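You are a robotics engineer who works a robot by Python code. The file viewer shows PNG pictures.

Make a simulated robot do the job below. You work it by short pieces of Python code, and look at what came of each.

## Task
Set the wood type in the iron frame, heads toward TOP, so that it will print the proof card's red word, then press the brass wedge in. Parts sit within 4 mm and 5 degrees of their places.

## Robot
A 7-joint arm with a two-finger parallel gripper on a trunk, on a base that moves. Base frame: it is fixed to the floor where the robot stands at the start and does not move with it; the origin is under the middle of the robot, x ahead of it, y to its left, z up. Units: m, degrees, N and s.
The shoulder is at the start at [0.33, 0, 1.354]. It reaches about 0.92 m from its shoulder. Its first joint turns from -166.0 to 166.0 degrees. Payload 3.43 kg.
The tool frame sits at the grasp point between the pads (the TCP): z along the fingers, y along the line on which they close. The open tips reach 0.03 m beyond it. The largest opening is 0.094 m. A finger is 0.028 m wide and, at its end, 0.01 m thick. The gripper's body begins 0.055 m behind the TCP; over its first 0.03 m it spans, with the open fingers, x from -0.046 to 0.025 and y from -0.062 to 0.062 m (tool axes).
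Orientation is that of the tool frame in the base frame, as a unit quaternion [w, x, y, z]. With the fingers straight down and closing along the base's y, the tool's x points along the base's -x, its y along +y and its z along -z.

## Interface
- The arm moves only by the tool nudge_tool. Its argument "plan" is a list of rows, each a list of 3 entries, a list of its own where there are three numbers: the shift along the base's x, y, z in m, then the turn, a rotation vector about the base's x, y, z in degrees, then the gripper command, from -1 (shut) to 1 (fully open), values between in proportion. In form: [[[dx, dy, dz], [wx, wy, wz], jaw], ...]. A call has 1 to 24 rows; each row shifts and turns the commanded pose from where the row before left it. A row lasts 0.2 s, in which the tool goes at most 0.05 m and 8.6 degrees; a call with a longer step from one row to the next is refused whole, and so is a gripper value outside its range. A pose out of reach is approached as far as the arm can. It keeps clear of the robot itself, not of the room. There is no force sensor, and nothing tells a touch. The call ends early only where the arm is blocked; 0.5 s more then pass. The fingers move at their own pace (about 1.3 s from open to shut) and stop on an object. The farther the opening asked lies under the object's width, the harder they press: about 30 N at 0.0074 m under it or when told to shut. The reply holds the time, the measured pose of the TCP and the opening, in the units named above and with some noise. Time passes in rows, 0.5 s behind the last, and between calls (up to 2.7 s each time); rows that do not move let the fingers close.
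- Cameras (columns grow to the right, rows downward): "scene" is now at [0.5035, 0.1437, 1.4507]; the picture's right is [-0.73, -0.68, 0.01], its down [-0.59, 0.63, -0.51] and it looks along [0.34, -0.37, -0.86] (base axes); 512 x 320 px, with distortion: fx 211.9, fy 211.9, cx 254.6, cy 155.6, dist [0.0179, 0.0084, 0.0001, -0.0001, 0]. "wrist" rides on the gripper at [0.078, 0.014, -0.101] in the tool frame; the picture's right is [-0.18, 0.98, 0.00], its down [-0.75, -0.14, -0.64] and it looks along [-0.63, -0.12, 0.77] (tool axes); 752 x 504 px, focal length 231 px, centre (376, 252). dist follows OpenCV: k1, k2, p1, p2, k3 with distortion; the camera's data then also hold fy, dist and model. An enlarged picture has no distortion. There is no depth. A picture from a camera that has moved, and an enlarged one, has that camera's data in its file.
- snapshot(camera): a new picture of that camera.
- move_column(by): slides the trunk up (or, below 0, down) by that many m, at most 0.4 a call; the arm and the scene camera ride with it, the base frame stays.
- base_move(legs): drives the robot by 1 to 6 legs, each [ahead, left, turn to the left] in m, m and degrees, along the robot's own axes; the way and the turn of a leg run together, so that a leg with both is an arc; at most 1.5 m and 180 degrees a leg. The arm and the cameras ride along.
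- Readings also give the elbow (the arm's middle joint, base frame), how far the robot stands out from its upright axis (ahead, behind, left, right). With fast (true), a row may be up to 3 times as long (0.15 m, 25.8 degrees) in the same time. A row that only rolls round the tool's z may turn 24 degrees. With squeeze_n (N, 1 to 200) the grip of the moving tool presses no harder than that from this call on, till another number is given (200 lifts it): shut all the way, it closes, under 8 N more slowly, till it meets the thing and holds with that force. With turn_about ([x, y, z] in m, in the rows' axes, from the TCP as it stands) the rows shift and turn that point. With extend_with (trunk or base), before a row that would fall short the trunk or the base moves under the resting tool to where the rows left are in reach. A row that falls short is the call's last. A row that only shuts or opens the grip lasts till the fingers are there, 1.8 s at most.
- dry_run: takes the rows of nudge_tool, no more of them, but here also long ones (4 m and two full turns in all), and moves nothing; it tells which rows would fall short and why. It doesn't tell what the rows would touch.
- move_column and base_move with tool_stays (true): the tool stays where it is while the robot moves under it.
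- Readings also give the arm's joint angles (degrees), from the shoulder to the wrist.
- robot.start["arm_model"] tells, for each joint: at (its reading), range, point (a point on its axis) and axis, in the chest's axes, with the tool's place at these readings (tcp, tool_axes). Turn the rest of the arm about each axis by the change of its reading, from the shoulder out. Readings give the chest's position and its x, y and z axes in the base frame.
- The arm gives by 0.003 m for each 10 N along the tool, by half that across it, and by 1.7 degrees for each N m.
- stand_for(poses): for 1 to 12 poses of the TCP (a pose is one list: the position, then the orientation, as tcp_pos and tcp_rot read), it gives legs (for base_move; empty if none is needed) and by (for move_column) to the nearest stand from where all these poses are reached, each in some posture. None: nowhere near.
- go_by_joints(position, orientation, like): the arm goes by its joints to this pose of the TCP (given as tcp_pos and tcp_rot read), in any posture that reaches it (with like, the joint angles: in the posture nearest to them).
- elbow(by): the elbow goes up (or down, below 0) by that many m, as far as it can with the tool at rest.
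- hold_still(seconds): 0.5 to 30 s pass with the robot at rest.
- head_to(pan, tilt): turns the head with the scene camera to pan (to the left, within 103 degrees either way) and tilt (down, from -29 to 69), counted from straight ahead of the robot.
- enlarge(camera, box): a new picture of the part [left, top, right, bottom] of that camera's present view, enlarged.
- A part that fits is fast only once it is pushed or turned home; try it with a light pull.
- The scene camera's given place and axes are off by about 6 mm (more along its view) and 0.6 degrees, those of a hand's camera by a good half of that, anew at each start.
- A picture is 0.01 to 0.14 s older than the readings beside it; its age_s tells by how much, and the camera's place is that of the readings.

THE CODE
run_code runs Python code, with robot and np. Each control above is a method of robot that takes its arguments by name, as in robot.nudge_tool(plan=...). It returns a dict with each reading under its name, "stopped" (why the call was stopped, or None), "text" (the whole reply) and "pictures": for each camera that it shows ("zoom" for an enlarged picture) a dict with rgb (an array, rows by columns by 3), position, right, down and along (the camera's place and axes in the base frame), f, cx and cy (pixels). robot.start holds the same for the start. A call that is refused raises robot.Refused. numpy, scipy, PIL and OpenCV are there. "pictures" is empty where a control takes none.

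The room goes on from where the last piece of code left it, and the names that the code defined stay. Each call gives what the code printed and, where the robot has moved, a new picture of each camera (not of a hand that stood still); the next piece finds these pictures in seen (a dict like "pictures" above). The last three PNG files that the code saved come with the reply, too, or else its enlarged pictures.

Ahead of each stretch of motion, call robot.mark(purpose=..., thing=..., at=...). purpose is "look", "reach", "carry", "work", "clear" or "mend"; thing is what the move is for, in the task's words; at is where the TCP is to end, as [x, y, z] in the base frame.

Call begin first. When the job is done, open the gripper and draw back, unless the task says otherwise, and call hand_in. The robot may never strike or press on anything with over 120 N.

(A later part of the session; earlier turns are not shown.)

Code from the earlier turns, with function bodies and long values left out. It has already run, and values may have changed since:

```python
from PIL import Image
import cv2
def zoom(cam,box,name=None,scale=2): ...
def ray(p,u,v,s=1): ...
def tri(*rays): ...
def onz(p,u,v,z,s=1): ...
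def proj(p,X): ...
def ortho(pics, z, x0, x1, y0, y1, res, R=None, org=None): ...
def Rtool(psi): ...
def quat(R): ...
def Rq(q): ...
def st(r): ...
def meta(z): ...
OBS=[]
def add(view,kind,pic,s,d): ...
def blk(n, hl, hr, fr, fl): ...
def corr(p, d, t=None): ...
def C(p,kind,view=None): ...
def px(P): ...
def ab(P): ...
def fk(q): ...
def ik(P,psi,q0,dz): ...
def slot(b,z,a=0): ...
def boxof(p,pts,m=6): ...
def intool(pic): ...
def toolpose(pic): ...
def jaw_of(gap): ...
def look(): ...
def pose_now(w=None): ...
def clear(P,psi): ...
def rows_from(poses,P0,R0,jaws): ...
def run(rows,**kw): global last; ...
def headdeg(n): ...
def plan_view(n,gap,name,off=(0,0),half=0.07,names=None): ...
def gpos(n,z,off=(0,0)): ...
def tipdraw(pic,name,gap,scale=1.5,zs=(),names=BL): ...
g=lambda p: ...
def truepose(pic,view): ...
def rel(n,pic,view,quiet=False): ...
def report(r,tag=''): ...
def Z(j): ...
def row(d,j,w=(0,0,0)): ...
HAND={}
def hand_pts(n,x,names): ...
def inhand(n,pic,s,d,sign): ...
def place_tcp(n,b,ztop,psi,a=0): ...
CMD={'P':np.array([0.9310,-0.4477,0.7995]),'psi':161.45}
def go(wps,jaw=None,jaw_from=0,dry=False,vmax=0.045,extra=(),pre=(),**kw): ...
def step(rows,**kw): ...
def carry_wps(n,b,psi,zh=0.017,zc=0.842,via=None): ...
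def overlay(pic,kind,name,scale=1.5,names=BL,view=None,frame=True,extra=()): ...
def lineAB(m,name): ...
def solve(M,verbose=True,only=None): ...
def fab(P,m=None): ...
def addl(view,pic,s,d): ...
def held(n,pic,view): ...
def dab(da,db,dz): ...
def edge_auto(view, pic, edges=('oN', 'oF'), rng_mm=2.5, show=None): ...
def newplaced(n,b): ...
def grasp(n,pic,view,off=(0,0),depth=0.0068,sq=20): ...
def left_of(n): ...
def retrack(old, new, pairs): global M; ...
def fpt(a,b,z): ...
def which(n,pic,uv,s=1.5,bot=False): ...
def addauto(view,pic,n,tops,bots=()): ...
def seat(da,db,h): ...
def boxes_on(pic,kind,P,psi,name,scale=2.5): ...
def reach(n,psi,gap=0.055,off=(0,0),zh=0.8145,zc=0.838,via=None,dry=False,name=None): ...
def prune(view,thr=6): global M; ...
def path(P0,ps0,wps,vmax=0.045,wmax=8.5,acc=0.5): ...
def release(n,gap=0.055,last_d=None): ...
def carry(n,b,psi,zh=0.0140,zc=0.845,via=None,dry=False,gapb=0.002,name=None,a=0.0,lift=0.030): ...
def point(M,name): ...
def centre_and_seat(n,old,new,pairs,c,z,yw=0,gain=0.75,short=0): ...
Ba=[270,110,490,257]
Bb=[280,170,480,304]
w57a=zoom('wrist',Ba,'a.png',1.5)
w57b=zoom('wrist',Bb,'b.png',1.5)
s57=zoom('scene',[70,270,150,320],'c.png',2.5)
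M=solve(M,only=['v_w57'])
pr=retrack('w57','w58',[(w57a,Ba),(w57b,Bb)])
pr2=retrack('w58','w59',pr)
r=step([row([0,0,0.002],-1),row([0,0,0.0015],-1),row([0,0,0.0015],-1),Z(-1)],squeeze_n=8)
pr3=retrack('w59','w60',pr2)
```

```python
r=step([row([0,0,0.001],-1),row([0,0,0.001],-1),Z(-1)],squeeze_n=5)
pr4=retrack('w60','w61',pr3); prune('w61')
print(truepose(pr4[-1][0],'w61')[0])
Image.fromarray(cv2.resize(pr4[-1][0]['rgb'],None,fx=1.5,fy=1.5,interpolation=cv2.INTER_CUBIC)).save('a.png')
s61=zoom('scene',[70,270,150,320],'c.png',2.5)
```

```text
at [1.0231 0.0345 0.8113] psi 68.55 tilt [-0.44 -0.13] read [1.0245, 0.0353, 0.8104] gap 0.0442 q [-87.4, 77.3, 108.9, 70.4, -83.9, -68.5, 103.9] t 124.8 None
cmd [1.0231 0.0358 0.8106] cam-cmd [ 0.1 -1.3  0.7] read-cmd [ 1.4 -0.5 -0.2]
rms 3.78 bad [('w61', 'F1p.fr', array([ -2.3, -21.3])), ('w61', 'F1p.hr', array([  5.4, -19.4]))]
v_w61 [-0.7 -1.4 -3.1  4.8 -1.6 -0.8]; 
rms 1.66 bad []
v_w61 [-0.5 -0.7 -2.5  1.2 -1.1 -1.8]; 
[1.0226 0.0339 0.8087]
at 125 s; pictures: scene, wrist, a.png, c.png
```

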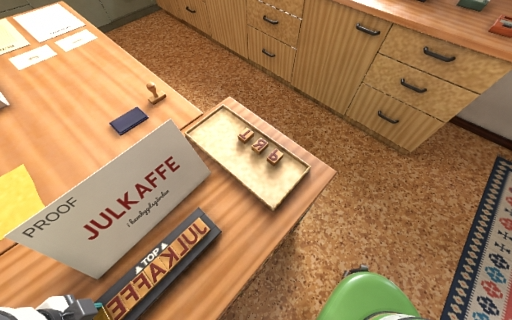

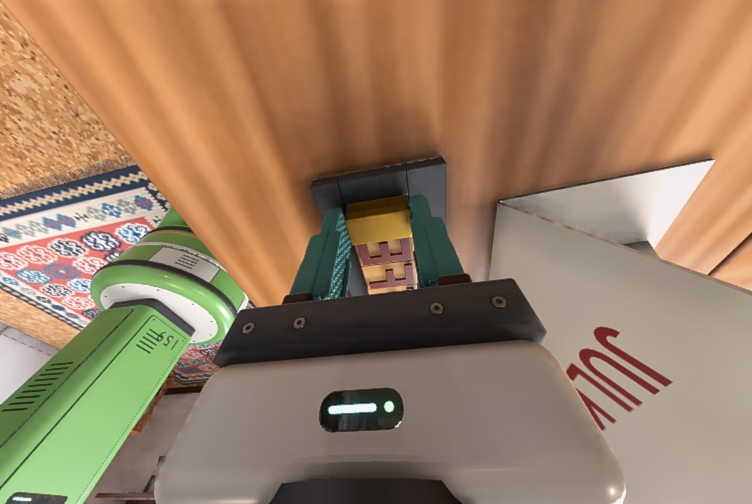

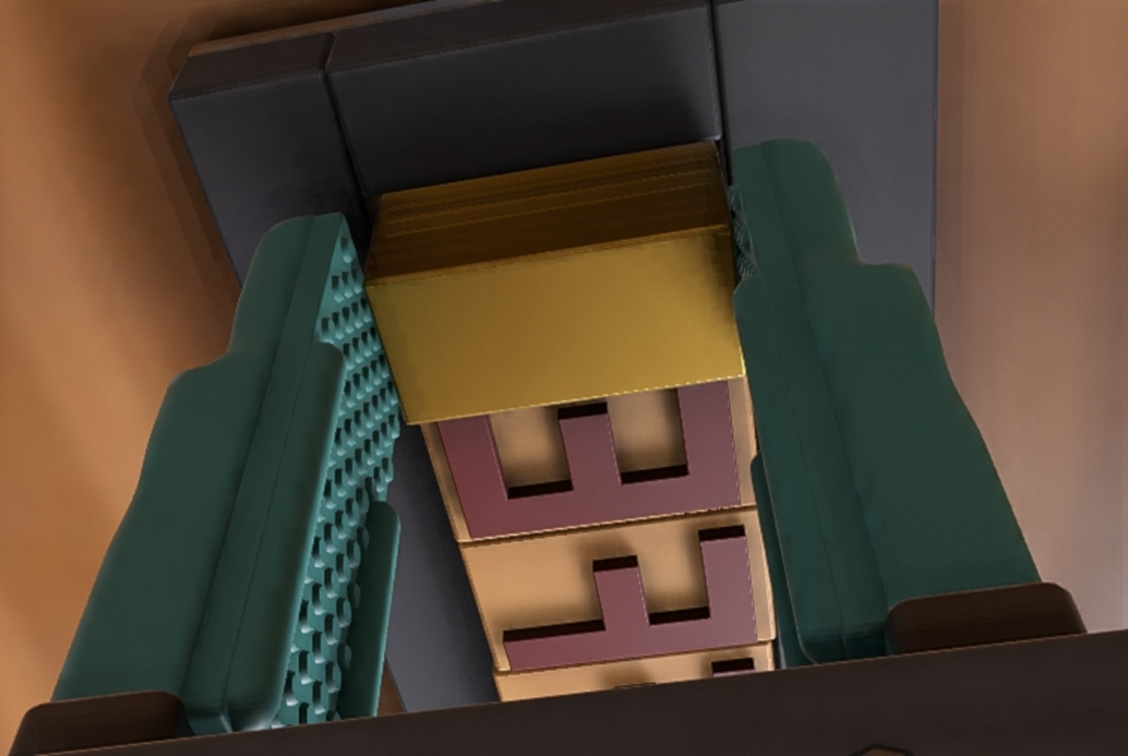

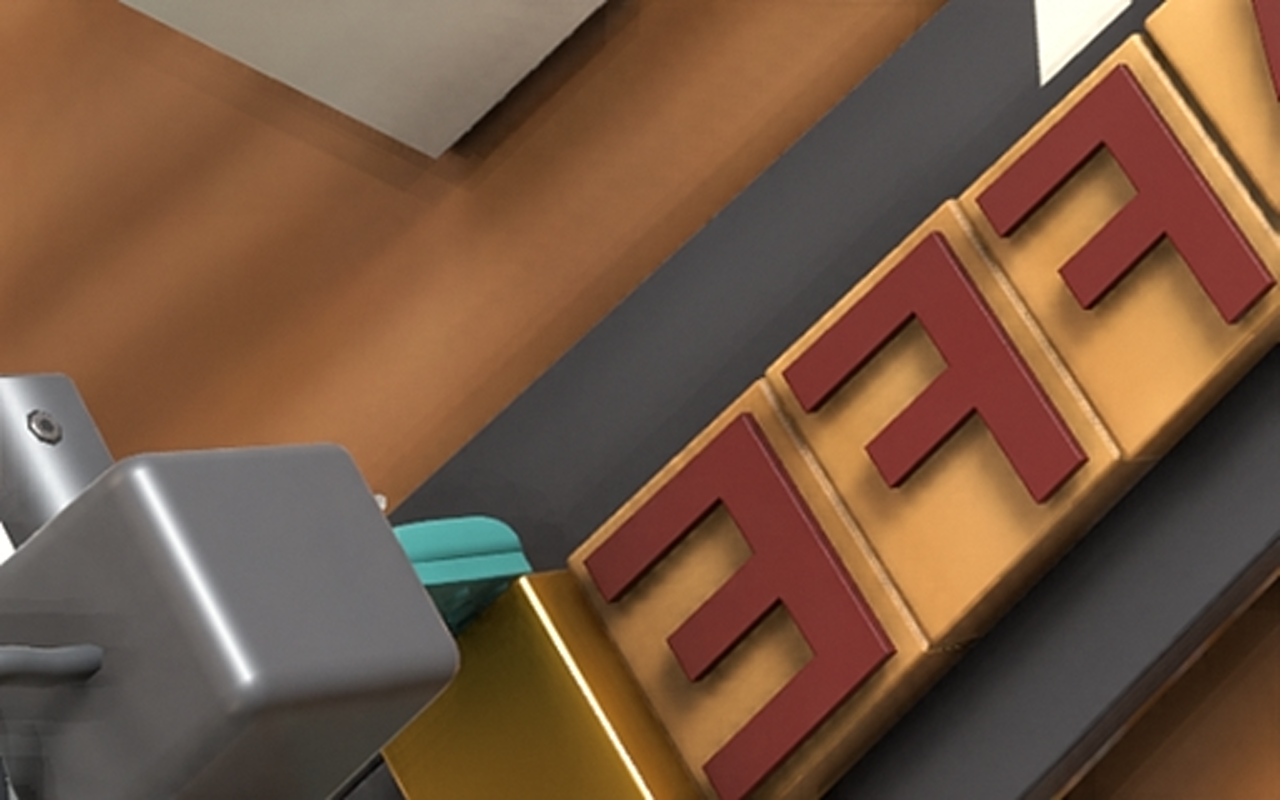

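```python
w61b=pr4[-1][0]
OBS[:]=[o for o in OBS if o[0]!='w61']; M['v_w61']=np.zeros(6)
add('w61','w',w61b,1.5,{'f.oNL':(169,97),'f.sNL':(326,71),'Ep.fr':(459,542),'Ep.hr':(756,505),'F1p.fr':(496,672),'F1p.hr':(775,638)})
addl('w61',w61b,1.5,{'oN':[(241,280),(406,710)],'oF':[(940,0),(934,310)]})
M=solve(M,only=['v_w61']); print(truepose(w61b,'w61')[0],CMD['P'])
H0=HAND['W'].copy()
inhand('W',w61b,1.5,{'fl':(365,286),'hl':(732,225),'fr':(406,425)},1)
print('in-hand before',H0)
c,z,yw=held('W',w61b,'w61')
for nm,pic,uv in [('s57',s57,(535,574)),('s61',s61,(521,577))]:
    o,d=ray(C(pic,'s'),*uv,2.5); X=o+d*((0.1155-fab(o)[1]/1000)/((fab(o+d)-fab(o))[1]/1000)); X2=o+d*((0.0216-fab(o)[0]/1000)/((fab(o+d)-fab(o))[0]/1000)); print(nm,fab(X),X[2],fab(X2),X2[2])
```

```text
rms 1.36 bad []
v_w61 [-0.3 -0.  -1.1  2.   0.4  1.8]; 
[1.0229 0.0346 0.81  ] [1.0231 0.0358 0.8106]
W top centre in tool mm [-3.3  0.2 23.8] yaw 89.8 roll -0.5 w 21.0 res [-1.6 -1.1 -0.2  1.5  1.3 -0.4]
in-hand before [-0.0038  0.0003  0.0219  1.5684  0.      0.021 ]
hl_b [ 21.5 135.4] above wall -8.5 above floor 2.4
hr_b [ 21.6 114.4] above wall -8.3 above floor 2.6
fr_b [-21.5 114.3] above wall -8.0 above floor 3.0
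fl_b [-21.6 135.2] above wall -8.2 above floor 2.7
bottom centre [  0.01 124.84] yaw err 0.21 true-cmd [-0.2 -1.2 -0.5] tips above wall 11.8
s57 [ 23.4665 115.5   ] 0.7793951505943967 [ 21.6    113.3352] 0.7842894826824078
s61 [ 23.4835 115.5   ] 0.7822296702174939 [ 21.6    113.3144] 0.7871436736939662
at 125 s; pictures: none, as the robot has not moved
```

```python
CMD['P']=truepose(w61b,'w61')[0]
robot.mark(purpose='mend',thing='brass wedge',at=[float(a) for a in CMD['P']+dab(0,0.0009,-0.0026)])
r=step([row(dab(0,0.0005,0),-1),row(dab(0,0.0004,0),-1),row([0,0,-0.0026],-1),row([0,0,-0.003],-1),row([0,0,-0.004],-1),row([0,0,-0.004],-1),row([0,0,-0.0025],-1),Z(-1),Z(-1)],squeeze_n=70)
w62a=zoom('wrist',Ba,'a.png',1.5); w62b=zoom('wrist',Bb,'b.png',1.5)
s62=zoom('scene',[70,270,150,320],'c.png',2.5)
```

```text
at [1.0236 0.0367 0.804 ] psi 68.63 tilt [-0.36 -0.49] read [1.0256, 0.037, 0.8041] gap 0.0437 q [-87.2, 76.4, 108.6, 69.1, -83.7, -68.3, 105.0] t 126.6 None
cmd [1.0232 0.0354 0.7939] cam-cmd [ 0.3  1.3 10. ] read-cmd [ 2.4  1.6 10.2]
at 127 s; pictures: scene, wrist, a.png, b.png, c.png
```

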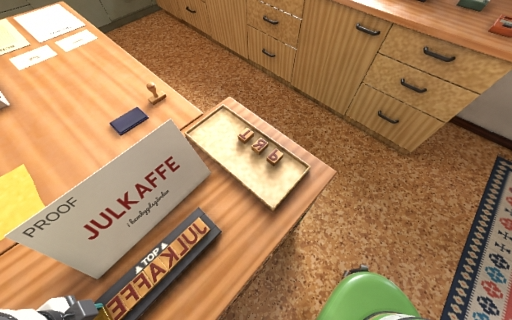

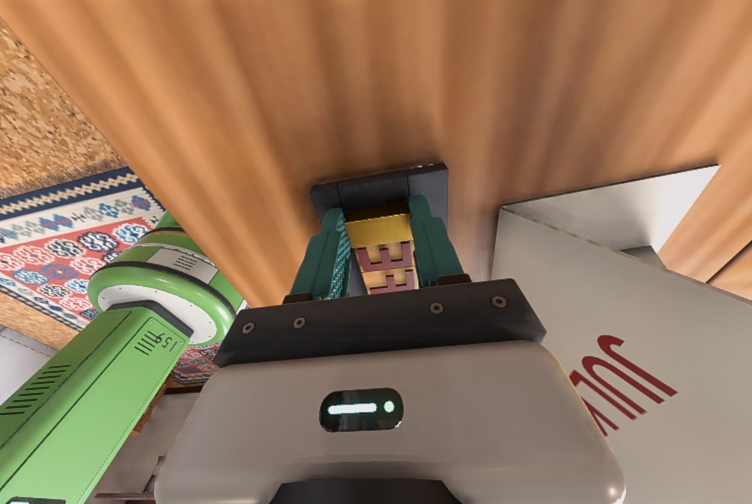

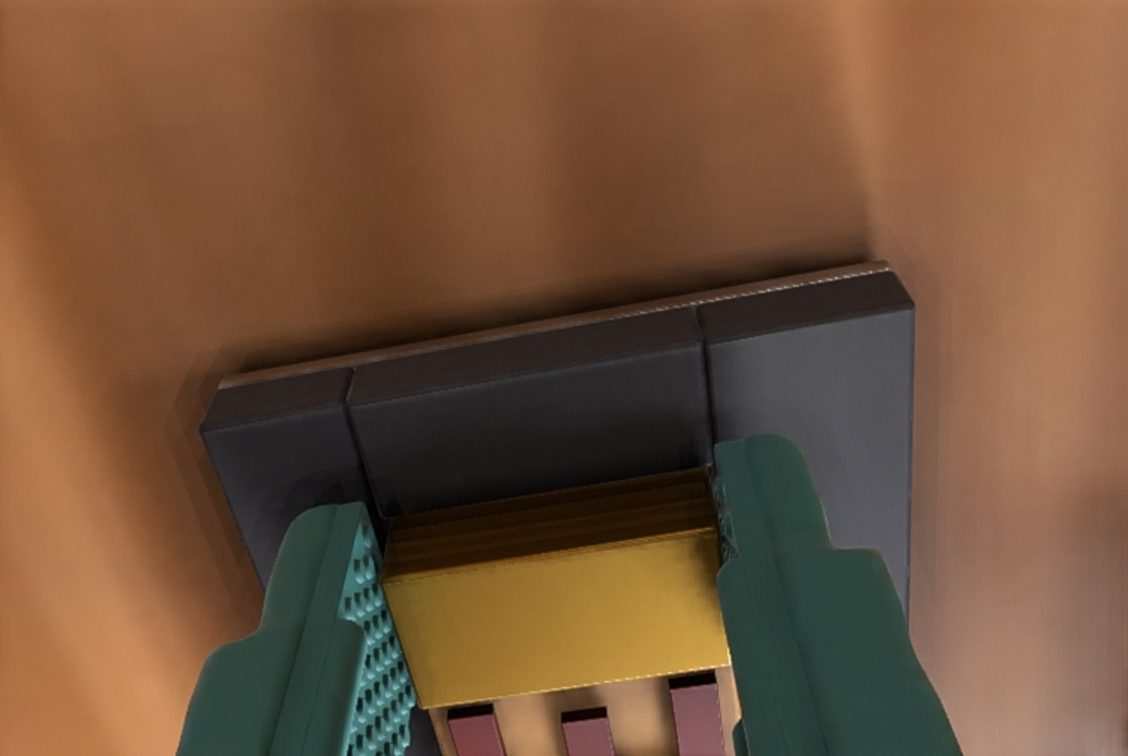

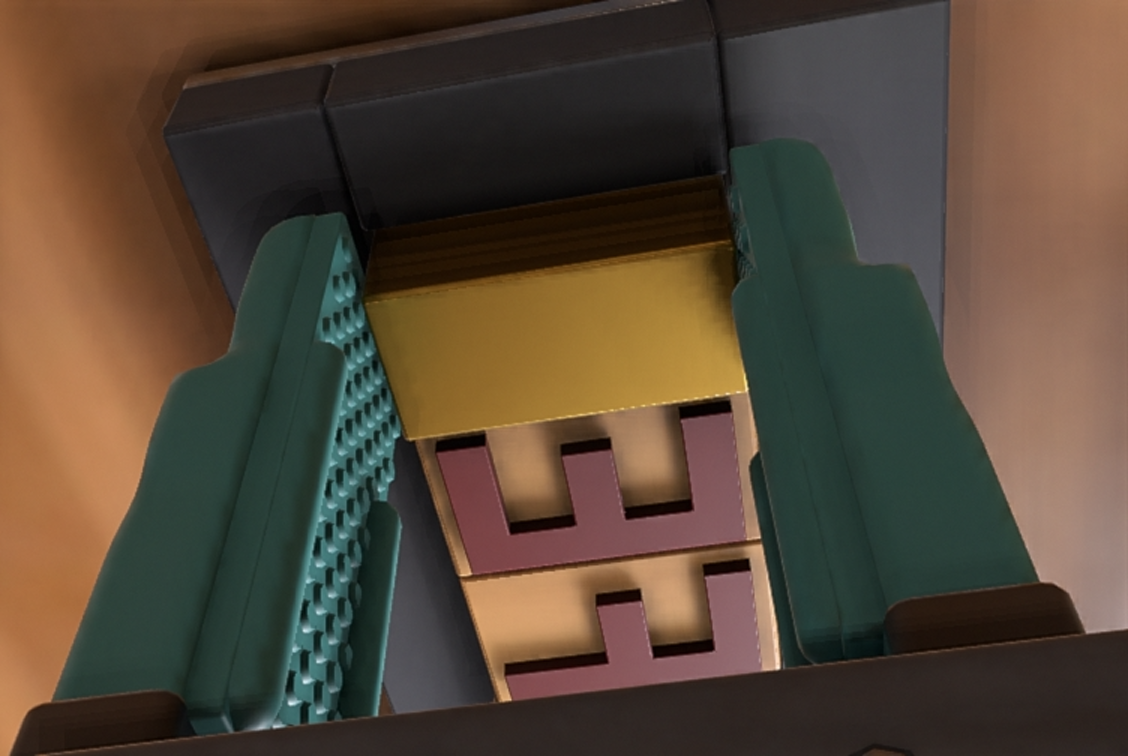

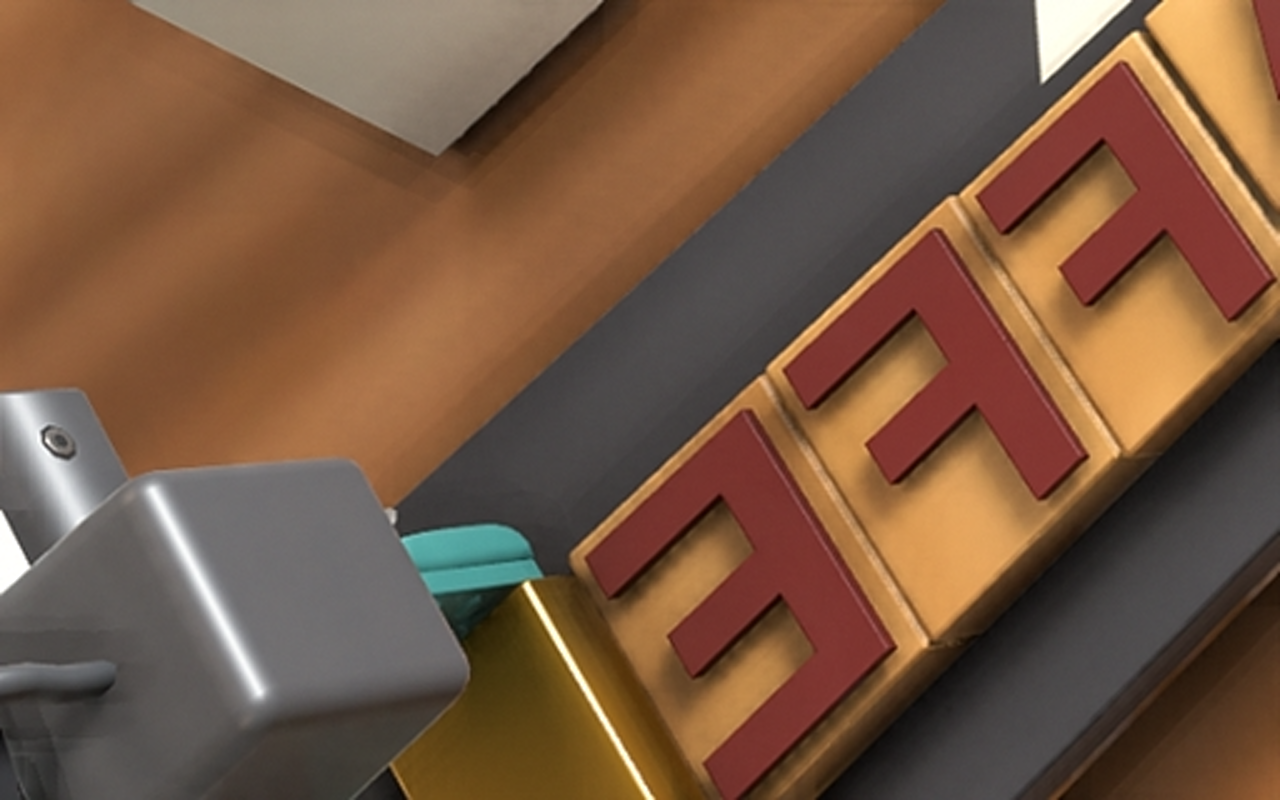

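```python
add('w62','w',w62a,1.5,{'f.oNL':(200,428),'f.sNL':(347,404),'f.sFL':(704,343),'f.oFL':(915,305)})
addl('w62',w62a,1.5,{'oN':[(265,590)],'oF':[(909,620)]})
add('w62','w',w62b,1.5,{'f.oNL':(163,131),'f.sNL':(325,106),'f.sFL':(719,39),'Ep.fr':(460,578)})
addl('w62',w62b,1.5,{'oN':[(234,308)],'oF':[(950,0),(943,355)]})
M=solve(M,only=['v_w62'])
inhand('W',w62b,1.5,{'fl':(365,302),'hl':(734,241),'fr':(407,441)},1); HAND['W'][4]=0
c,z,yw=held('W',w62b,'w62'); print(truepose(w62b,'w62')[0])
r=step([row([0,0,-0.002],-1),row([0,0,-0.002],-1),Z(-1),Z(-1)])
pr5=retrack('w62','w63',[(w62a,Ba),(w62b,Bb)]); prune('w63'); print(truepose(pr5[-1][0],'w63')[0])
Image.fromarray(cv2.resize(pr5[-1][0]['rgb'],None,fx=1.5,fy=1.5,interpolation=cv2.INTER_CUBIC)).save('a.png')
```

```text
rms 1.13 bad [('w62', 'Ep.fr', array([-1.9, -8.3]))]
v_w62 [-0.2 -0.4  0.9  0.4 -0.2 -0.5]; 
W top centre in tool mm [-4.3  0.2 21.9] yaw 89.7 roll -0.6 w 21.0 res [-1.3 -1.  -0.1  1.5  1.  -0.6]
hl_b [ 21.5 136.1] above wall -11.8 above floor -0.8
hr_b [ 21.6 115.1] above wall -11.5 above floor -0.6
fr_b [-21.5 114.9] above wall -11.4 above floor -0.5
fl_b [-21.6 135.9] above wall -11.6 above floor -0.7
bottom centre [ -0.02 125.5 ] yaw err 0.22 true-cmd [ 0.1  0.9 10.9] tips above wall 6.5
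[1.0233 0.0363 0.8048]
 at [1.0245 0.0372 0.8013] psi 68.62 tilt [-0.25 -0.5 ] read [1.0242, 0.0378, 0.8014] gap 0.0435 q [-87.1, 76.0, 108.6, 68.5, -83.5, -68.1, 105.2] t 127.5 None
cmd [1.0232 0.0354 0.7899] cam-cmd [ 1.2  1.8 11.3] read-cmd [ 1.   2.4 11.5]
rms 1.69 bad [('w63', 'Ep.fr', array([-2.3, -9.3])), ('w63', 'ln.oF.0', array([-8.9,  0.7]))]
v_w63 [-0.8 -0.2 -0.2  0.6  0.4  0.7]; 
rms 0.80 bad []
v_w63 [-0.6  0.   0.3 -0.2  0.9  0.8]; 
[1.0239 0.0372 0.8016]
at 128 s; pictures: scene, wrist, a.png
```

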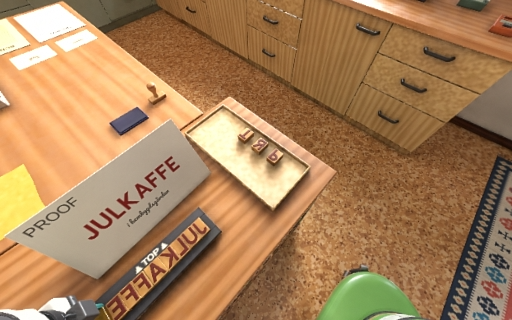

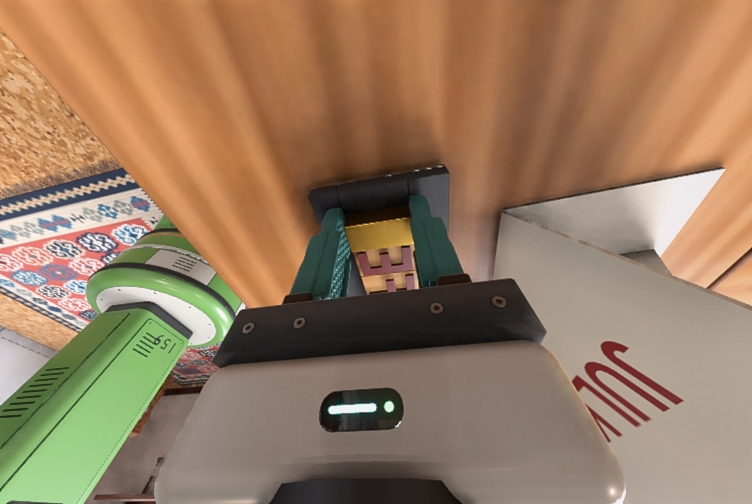

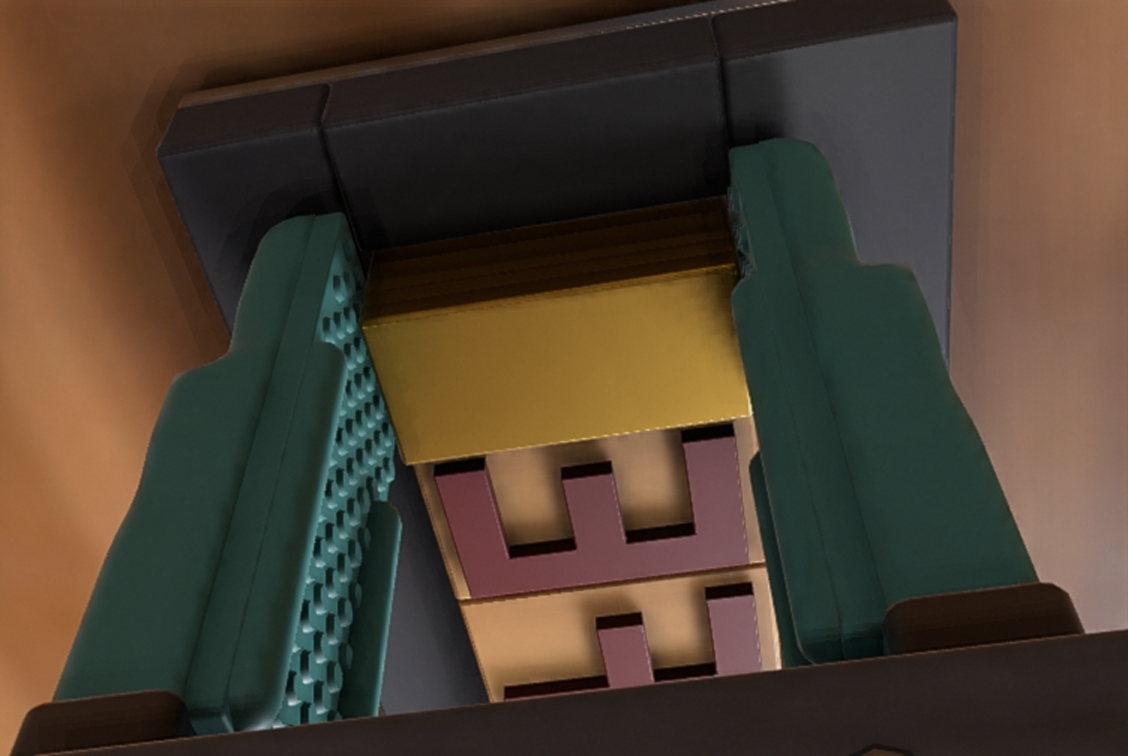

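```python
robot.mark(purpose='work',thing='brass wedge',at=[float(a) for a in truepose(pr5[-1][0],'w63')[0]])
r=step([row([0,0,0.004],-1),row([0,0,0.004],-1),row([0,0,0.003],-1),row([0,0,0.0013],-1),row([0,0,0.0008],-1),Z(-1),Z(-1)])
pr6=retrack('w63','w64',pr5); prune('w64'); P63=truepose(pr5[-1][0],'w63')[0]; P64=truepose(pr6[-1][0],'w64')[0]
print(P63,P64,'moved a,b',fab(P64)-fab(P63),'z',(P64[2]-P63[2])*1000,'true-cmd',(fab(P64)-fab(CMD['P'])),(P64[2]-CMD['P'][2])*1000)
Image.fromarray(cv2.resize(pr6[-1][0]['rgb'],None,fx=1.5,fy=1.5,interpolation=cv2.INTER_CUBIC)).save('a.png')
s64=zoom('scene',[70,270,150,320],'c.png',2.5)
```

```text
at [1.0225 0.0372 0.8028] psi 68.64 tilt [-0.19 -0.22] read [1.024, 0.0375, 0.8038] gap 0.0432 q [-87.3, 77.3, 109.7, 69.6, -84.4, -67.4, 104.5] t 129.0 None
cmd [1.0232 0.0354 0.803 ] cam-cmd [-0.7  1.8 -0.2] read-cmd [0.8 2.1 0.8]
rms 0.77 bad []
v_w64 [ 0.5 -0.   1.1 -0.7 -0.2  1. ]; 
[1.0239 0.0372 0.8016] [1.0231 0.0371 0.8039] moved a,b [-0.7189 -0.3161] z 2.3031444397105805 true-cmd [-0.7743  1.5424] 0.9073229946681138
at 129 s; pictures: scene, wrist, a.png, c.png
```

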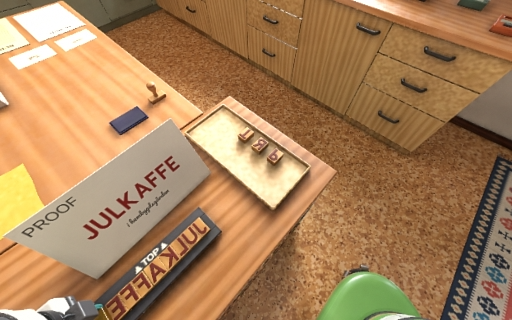

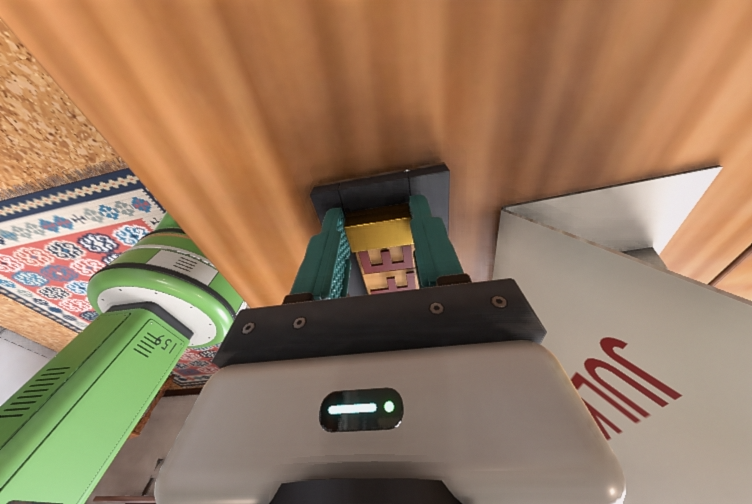

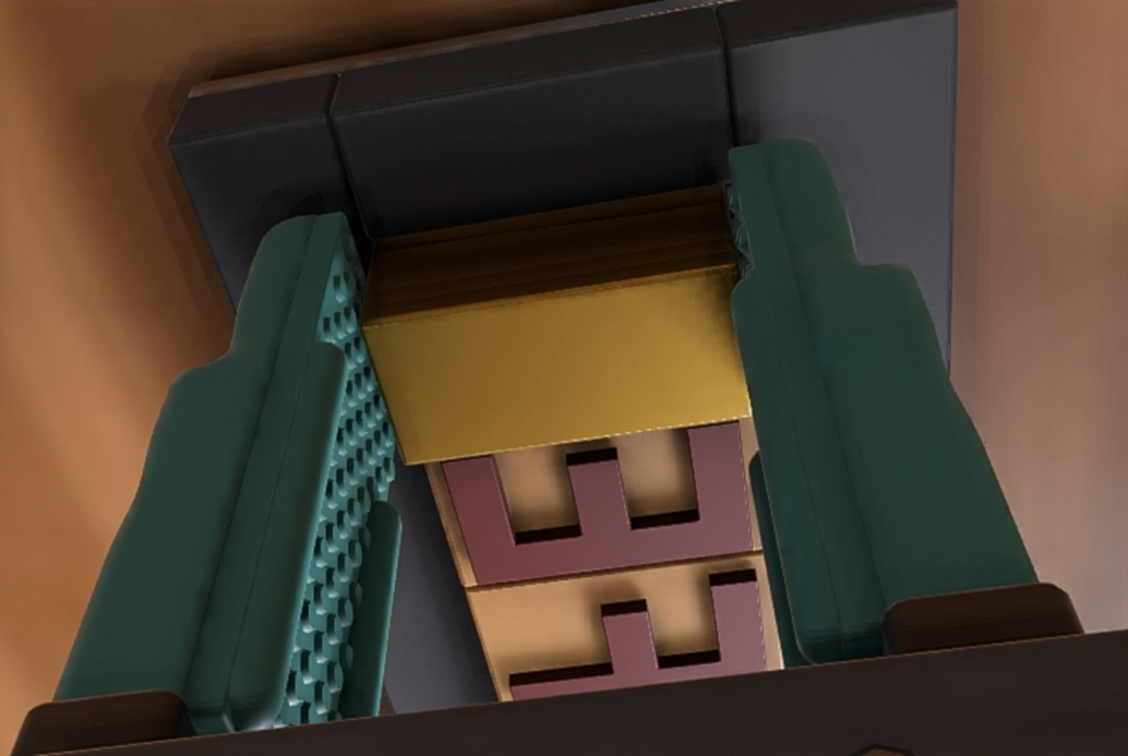

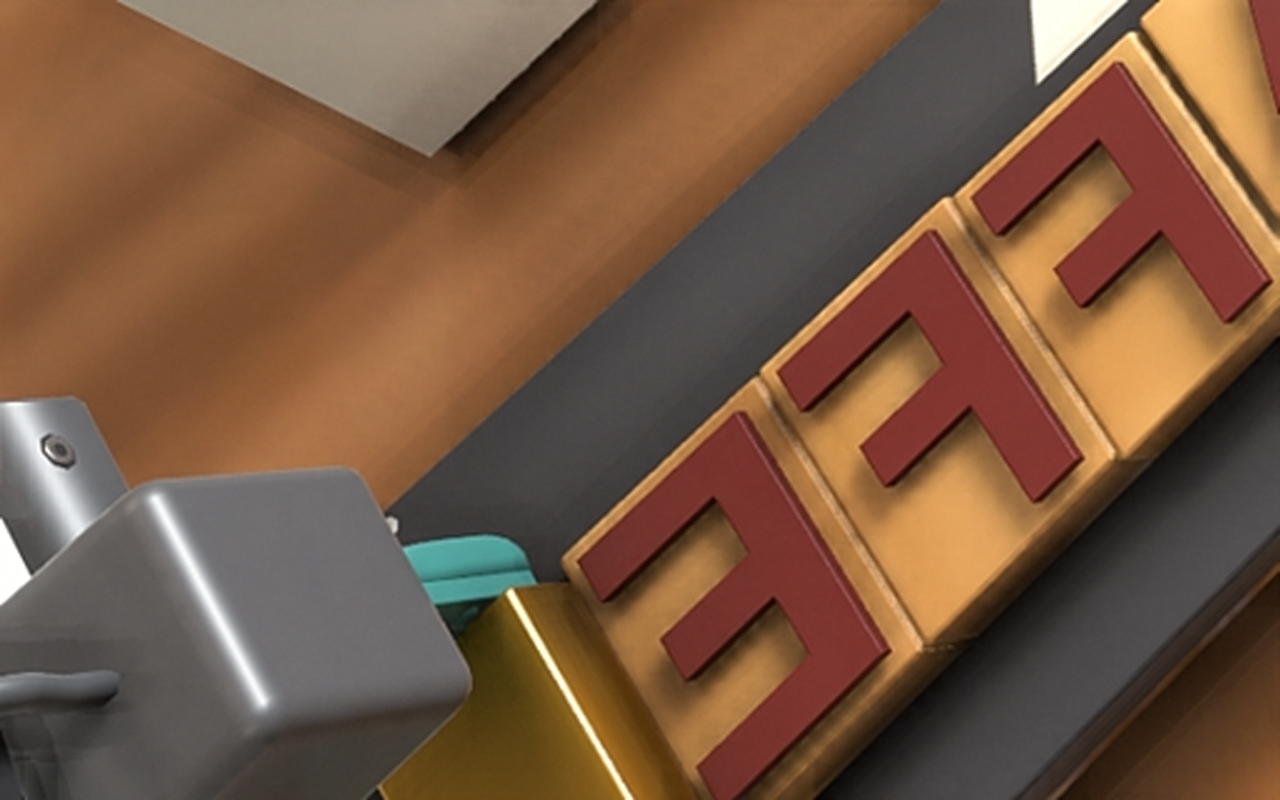

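```python
robot.mark(purpose='mend',thing='brass wedge',at=[float(a) for a in slot(0.1275,0.8180)])
j=jaw_of(0.053); jc=jaw_of(0.012)
Pt=P64.copy(); db=0.1275-fab(Pt)[1]/1000; da=-fab(Pt)[0]/1000
print(da,db)
r=step([row(dab(da*0.7,-0.0004,-0.0016),-1),row([0,0,-0.0012],-1),Z(-1),Z(j),row([0,0,0.009],j),row(dab(0,db+0.0004,0.009),j),Z(jc)],squeeze_n=30)
w65a=zoom('wrist',Ba,'a.png',1.5); w65b=zoom('wrist',Bb,'b.png',1.5)
s65=zoom('scene',[70,270,150,320],'c.png',2.5)
```

```text
0.0005946807411654305 -0.0034419913540827962
 at [1.0224 0.0336 0.8176] psi 68.66 tilt [-0.22 -0.33] read [1.0234, 0.0339, 0.8178] gap 0.0126 q [-87.9, 78.4, 108.8, 71.8, -84.4, -68.8, 103.3] t 131.9 None
cmd [1.0224 0.032  0.8182] cam-cmd [ 0.   1.6 -0.7] read-cmd [ 1.   1.9 -0.4]
at 132 s; pictures: scene, wrist, a.png, b.png, c.png
```

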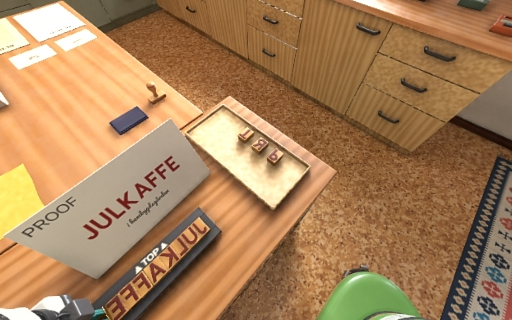

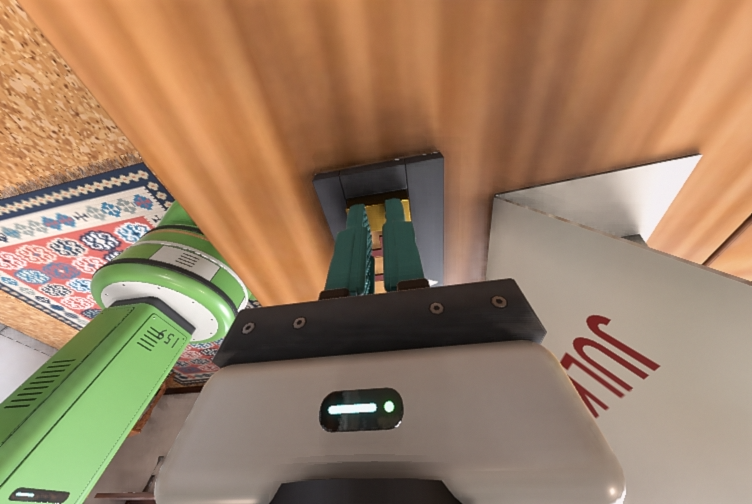

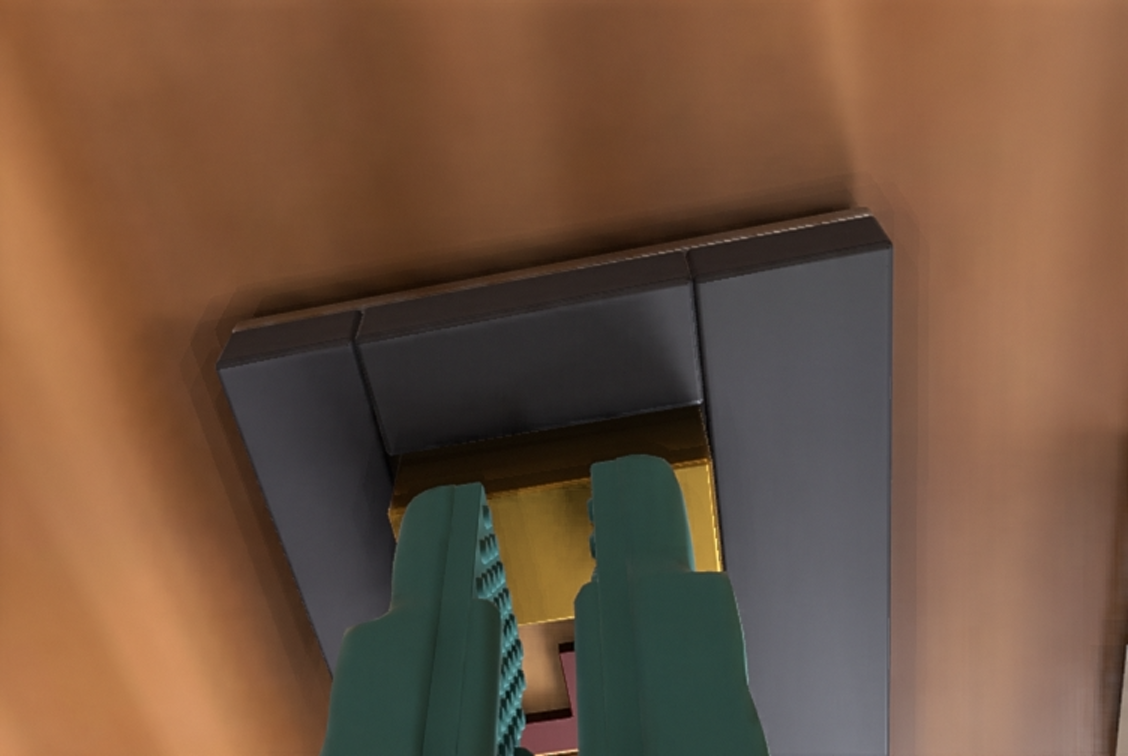

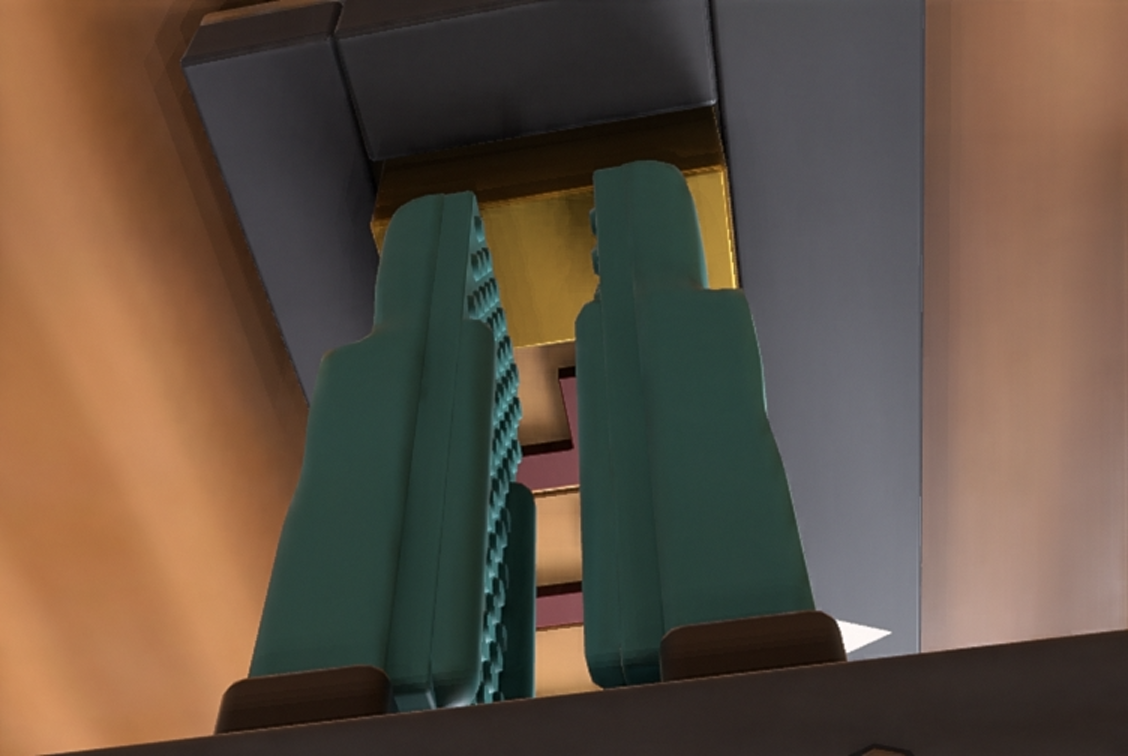

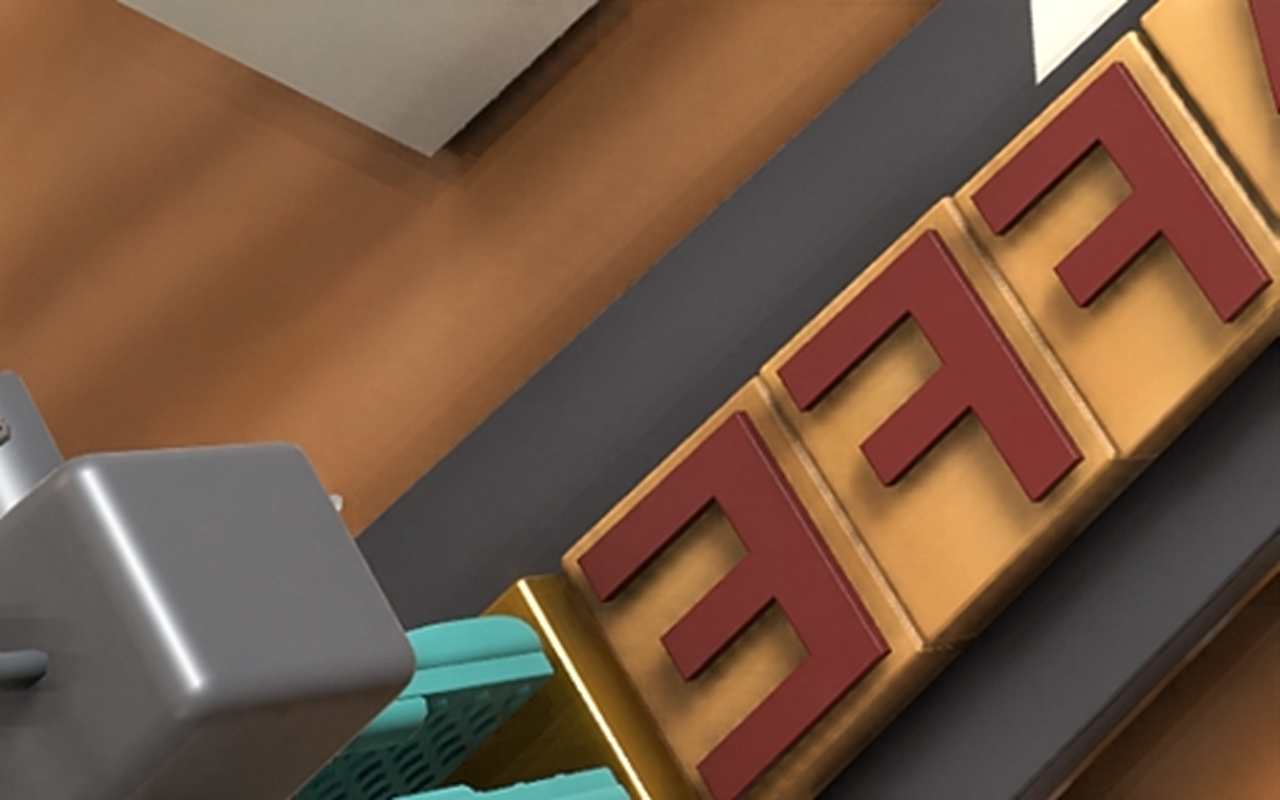

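```python
add('w65','w',w65a,1.5,{'f.oNL':(217,369),'f.sNL':(355,344),'f.sFL':(693,281),'f.oFL':(892,248)})
addl('w65',w65a,1.5,{'oN':[(331,675)],'oF':[(889,750)]})
add('w65','w',w65b,1.5,{'f.oNL':(181,65),'f.sNL':(335,38),'T3.La':(892,632)})
addl('w65',w65b,1.5,{'oN':[(309,405)],'oF':[(927,0),(920,650)]})
M=solve(M,only=['v_w65']); P65=truepose(w65a,'w65')[0]; print(P65,fab(P65))
p=C(w65a,'w','w65')
for zt in (0.7835,0.7845): print(zt,[fab(onz(p,*uv,zt,1.5)).round(1) for uv in [(388,510),(712,457),(520,625),(576,619)]])
print('stereo hr',[tri(ray(C(s65,'s'),520,580,2.5))[0]] if False else '')
robot.mark(purpose='work',thing='brass wedge',at=[float(a) for a in np.r_[P65[:2],0.8137]])
h=P65[2]-0.8137; db=0.1262-fab(P65)[1]/1000; print(h,db)
r=step([row(dab(0,db,-h*0.6),jc),row([0,0,-h*0.4-0.001],jc),row([0,0,-0.004],jc),row([0,0,-0.005],jc),row([0,0,-0.004],jc),row([0,0,-0.003],jc),Z(jc),Z(jc),Z(jc)])
w66a=zoom('wrist',Ba,'a.png',1.5)
s66=zoom('scene',[70,270,150,320],'c.png',2.5)
```

```text
rms 0.56 bad []
v_w65 [-0.2  0.1  0.5  0.7  0.2 -0.3]; 
[1.0221 0.0338 0.818 ] [ -0.2812 127.5034]
0.7835 [array([-21.4, 136.9]), array([ 22.1, 137. ]), array([ -7.5, 115.3]), array([  0.6, 114.9])]
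0.7845 [array([-21.1, 137.4]), array([ 22.1, 137.6]), array([ -7.3, 116. ]), array([  0.7, 115.6])]
stereo hr 
0.00427307077246486 -0.0013034002065070716
 at [1.0211 0.0328 0.8146] psi 68.67 tilt [-0.3  -0.37] read [1.0227, 0.0325, 0.8138] gap 0.0126 q [-87.6, 77.6, 108.7, 71.0, -83.9, -68.7, 103.5] t 133.8 None
cmd [1.0219 0.0308 0.797 ] cam-cmd [-0.8  1.9 17.6] read-cmd [ 0.8  1.7 16.8]
at 134 s; pictures: scene, wrist, a.png, c.png
```

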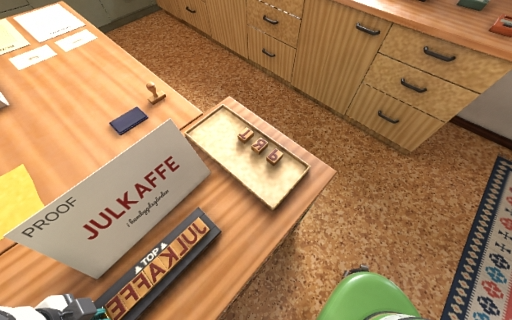

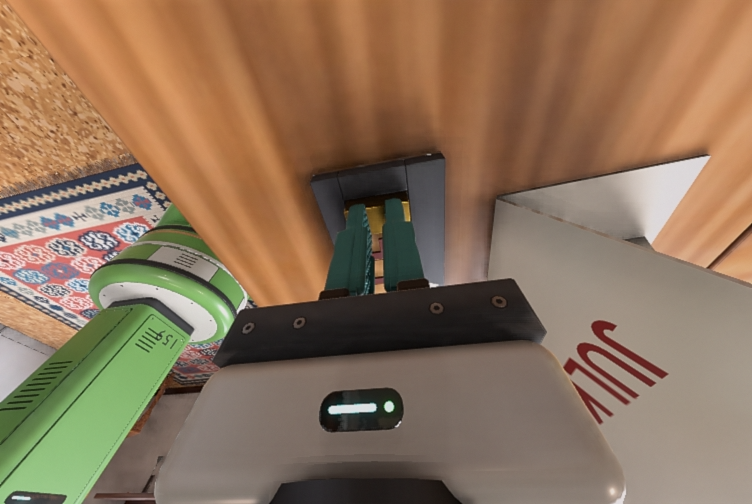

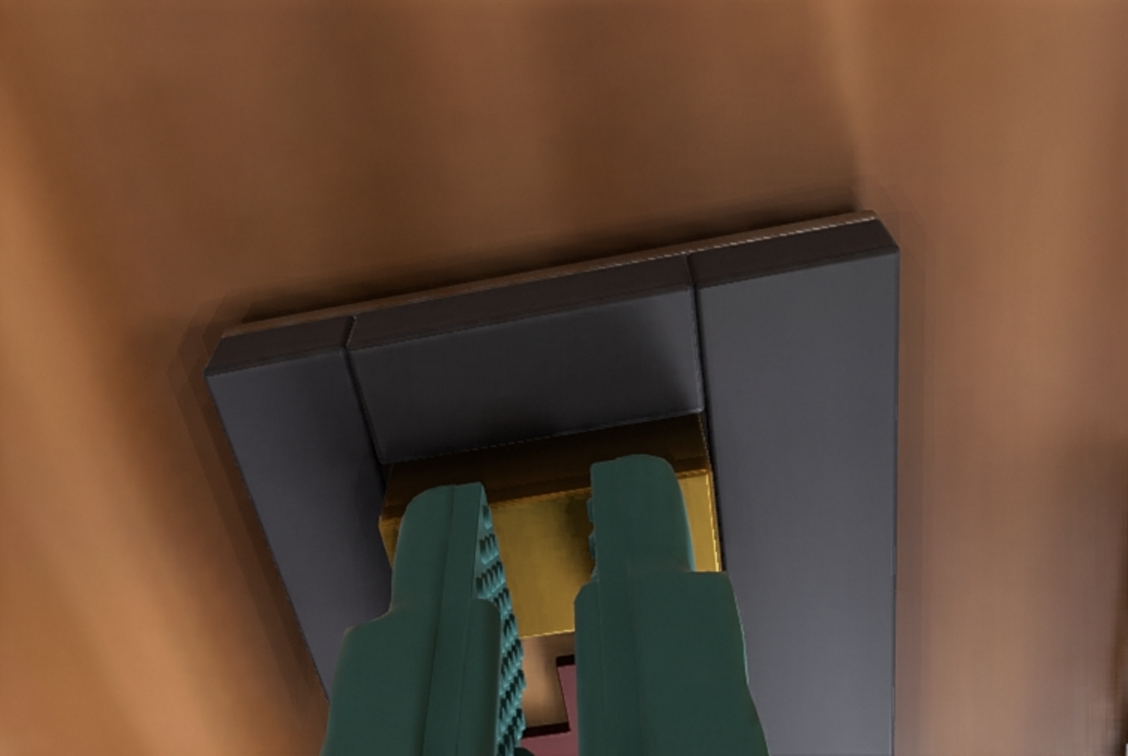

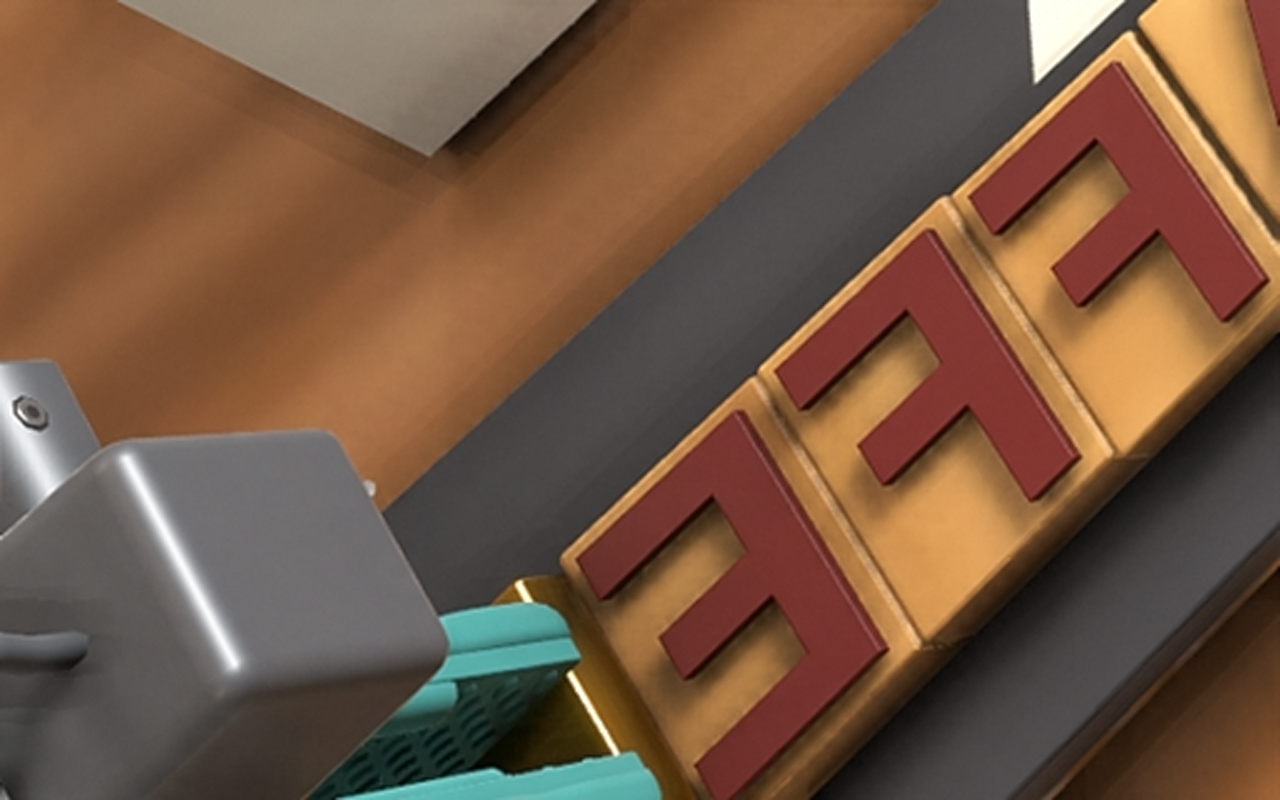

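```python
print(CMD, jc)
print(dab(-0.04,0,0))
```

```text
{'P': array([1.0219, 0.0308, 0.797 ]), 'psi': np.float64(68.64328515976149)} -0.7446808510638299
[-0.0373  0.0146  0.    ]
at 134 s; pictures: none, as the robot has not moved
```

```python
tgt=CMD['P']+dab(-0.05,-0.03,0.0); tgt[2]=0.93
robot.mark(purpose='clear', thing='brass wedge', at=[float(x) for x in tgt])
pre=[row((0,0,0.015),jc),row((0,0,0.022),jc)]
mid=CMD['P']+dab(-0.008,-0.004,0.0); mid[2]=0.87
r=go([(mid,CMD['psi']),(tgt,CMD['psi'])],jaw=1.0,jaw_from=0,pre=pre)
print(r['text'])
```

```text
rows 7 card clearance 0.067
 at [0.9641 0.0219 0.9295] psi 68.59 tilt [-0.31 -0.09] read [0.9645, 0.0232, 0.9316] gap 0.0936 q [-98.0, 89.5, 104.5, 93.4, -88.6, -75.8, 94.5] t 135.8 None
cmd [0.9644 0.0211 0.93  ] cam-cmd [-0.3  0.8 -0.5] read-cmd [0.1 2.1 1.6]
time: 135.8
tcp_pos: [0.9645, 0.0232, 0.9316]
tcp_rot: [-0.002, 0.826, 0.564, -0.002]
finger_gap: 0.0936
joint angles: [-98.0, 89.5, 104.5, 93.4, -88.6, -75.8, 94.5]
elbow: [0.6687, 0.1398, 1.2206]
joints allow a turn about the tool's z of: [70.0, -280.0]
trunk travel left (down, up): [-0.429, 0.181]
robot x, y, heading: [0.2456, -0.0935, -21.4]
stands out: [0.695, 0.45, 0.474, 0.325]
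chest position: [0.5496, -0.2128, 1.2315]
chest axes: [[0.9319, -0.3627, -0.0001], [0.3627, 0.9319, -0.0002], [0.0002, 0.0001, 1.0]]
head pan, tilt: [-46.9, 59.2]
at 136 s; pictures: scene, wrist
```

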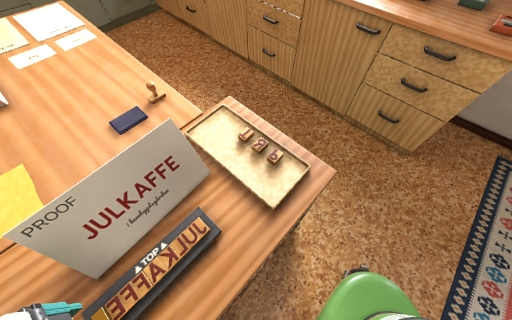

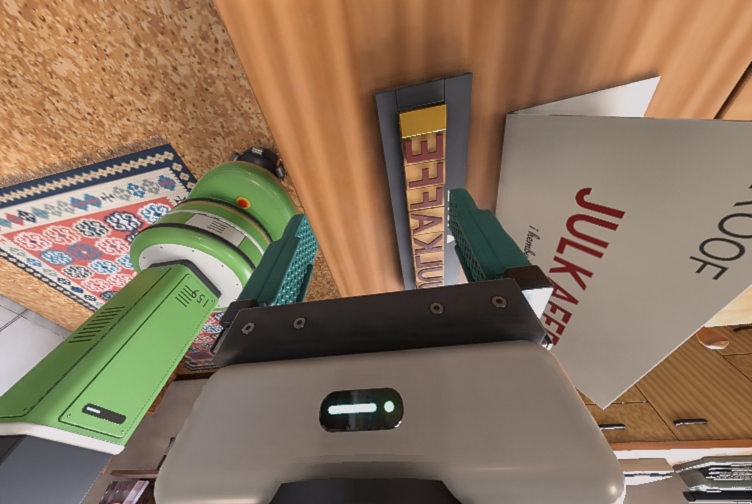

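```python
a=zoom('wrist',[350,60,500,210],'a.png',1)
b=zoom('wrist',[360,130,480,300],'b.png',1)
c=zoom('scene',[70,195,240,320],'c.png',1)
```

```text
at 136 s; pictures: a.png, b.png, c.png
```

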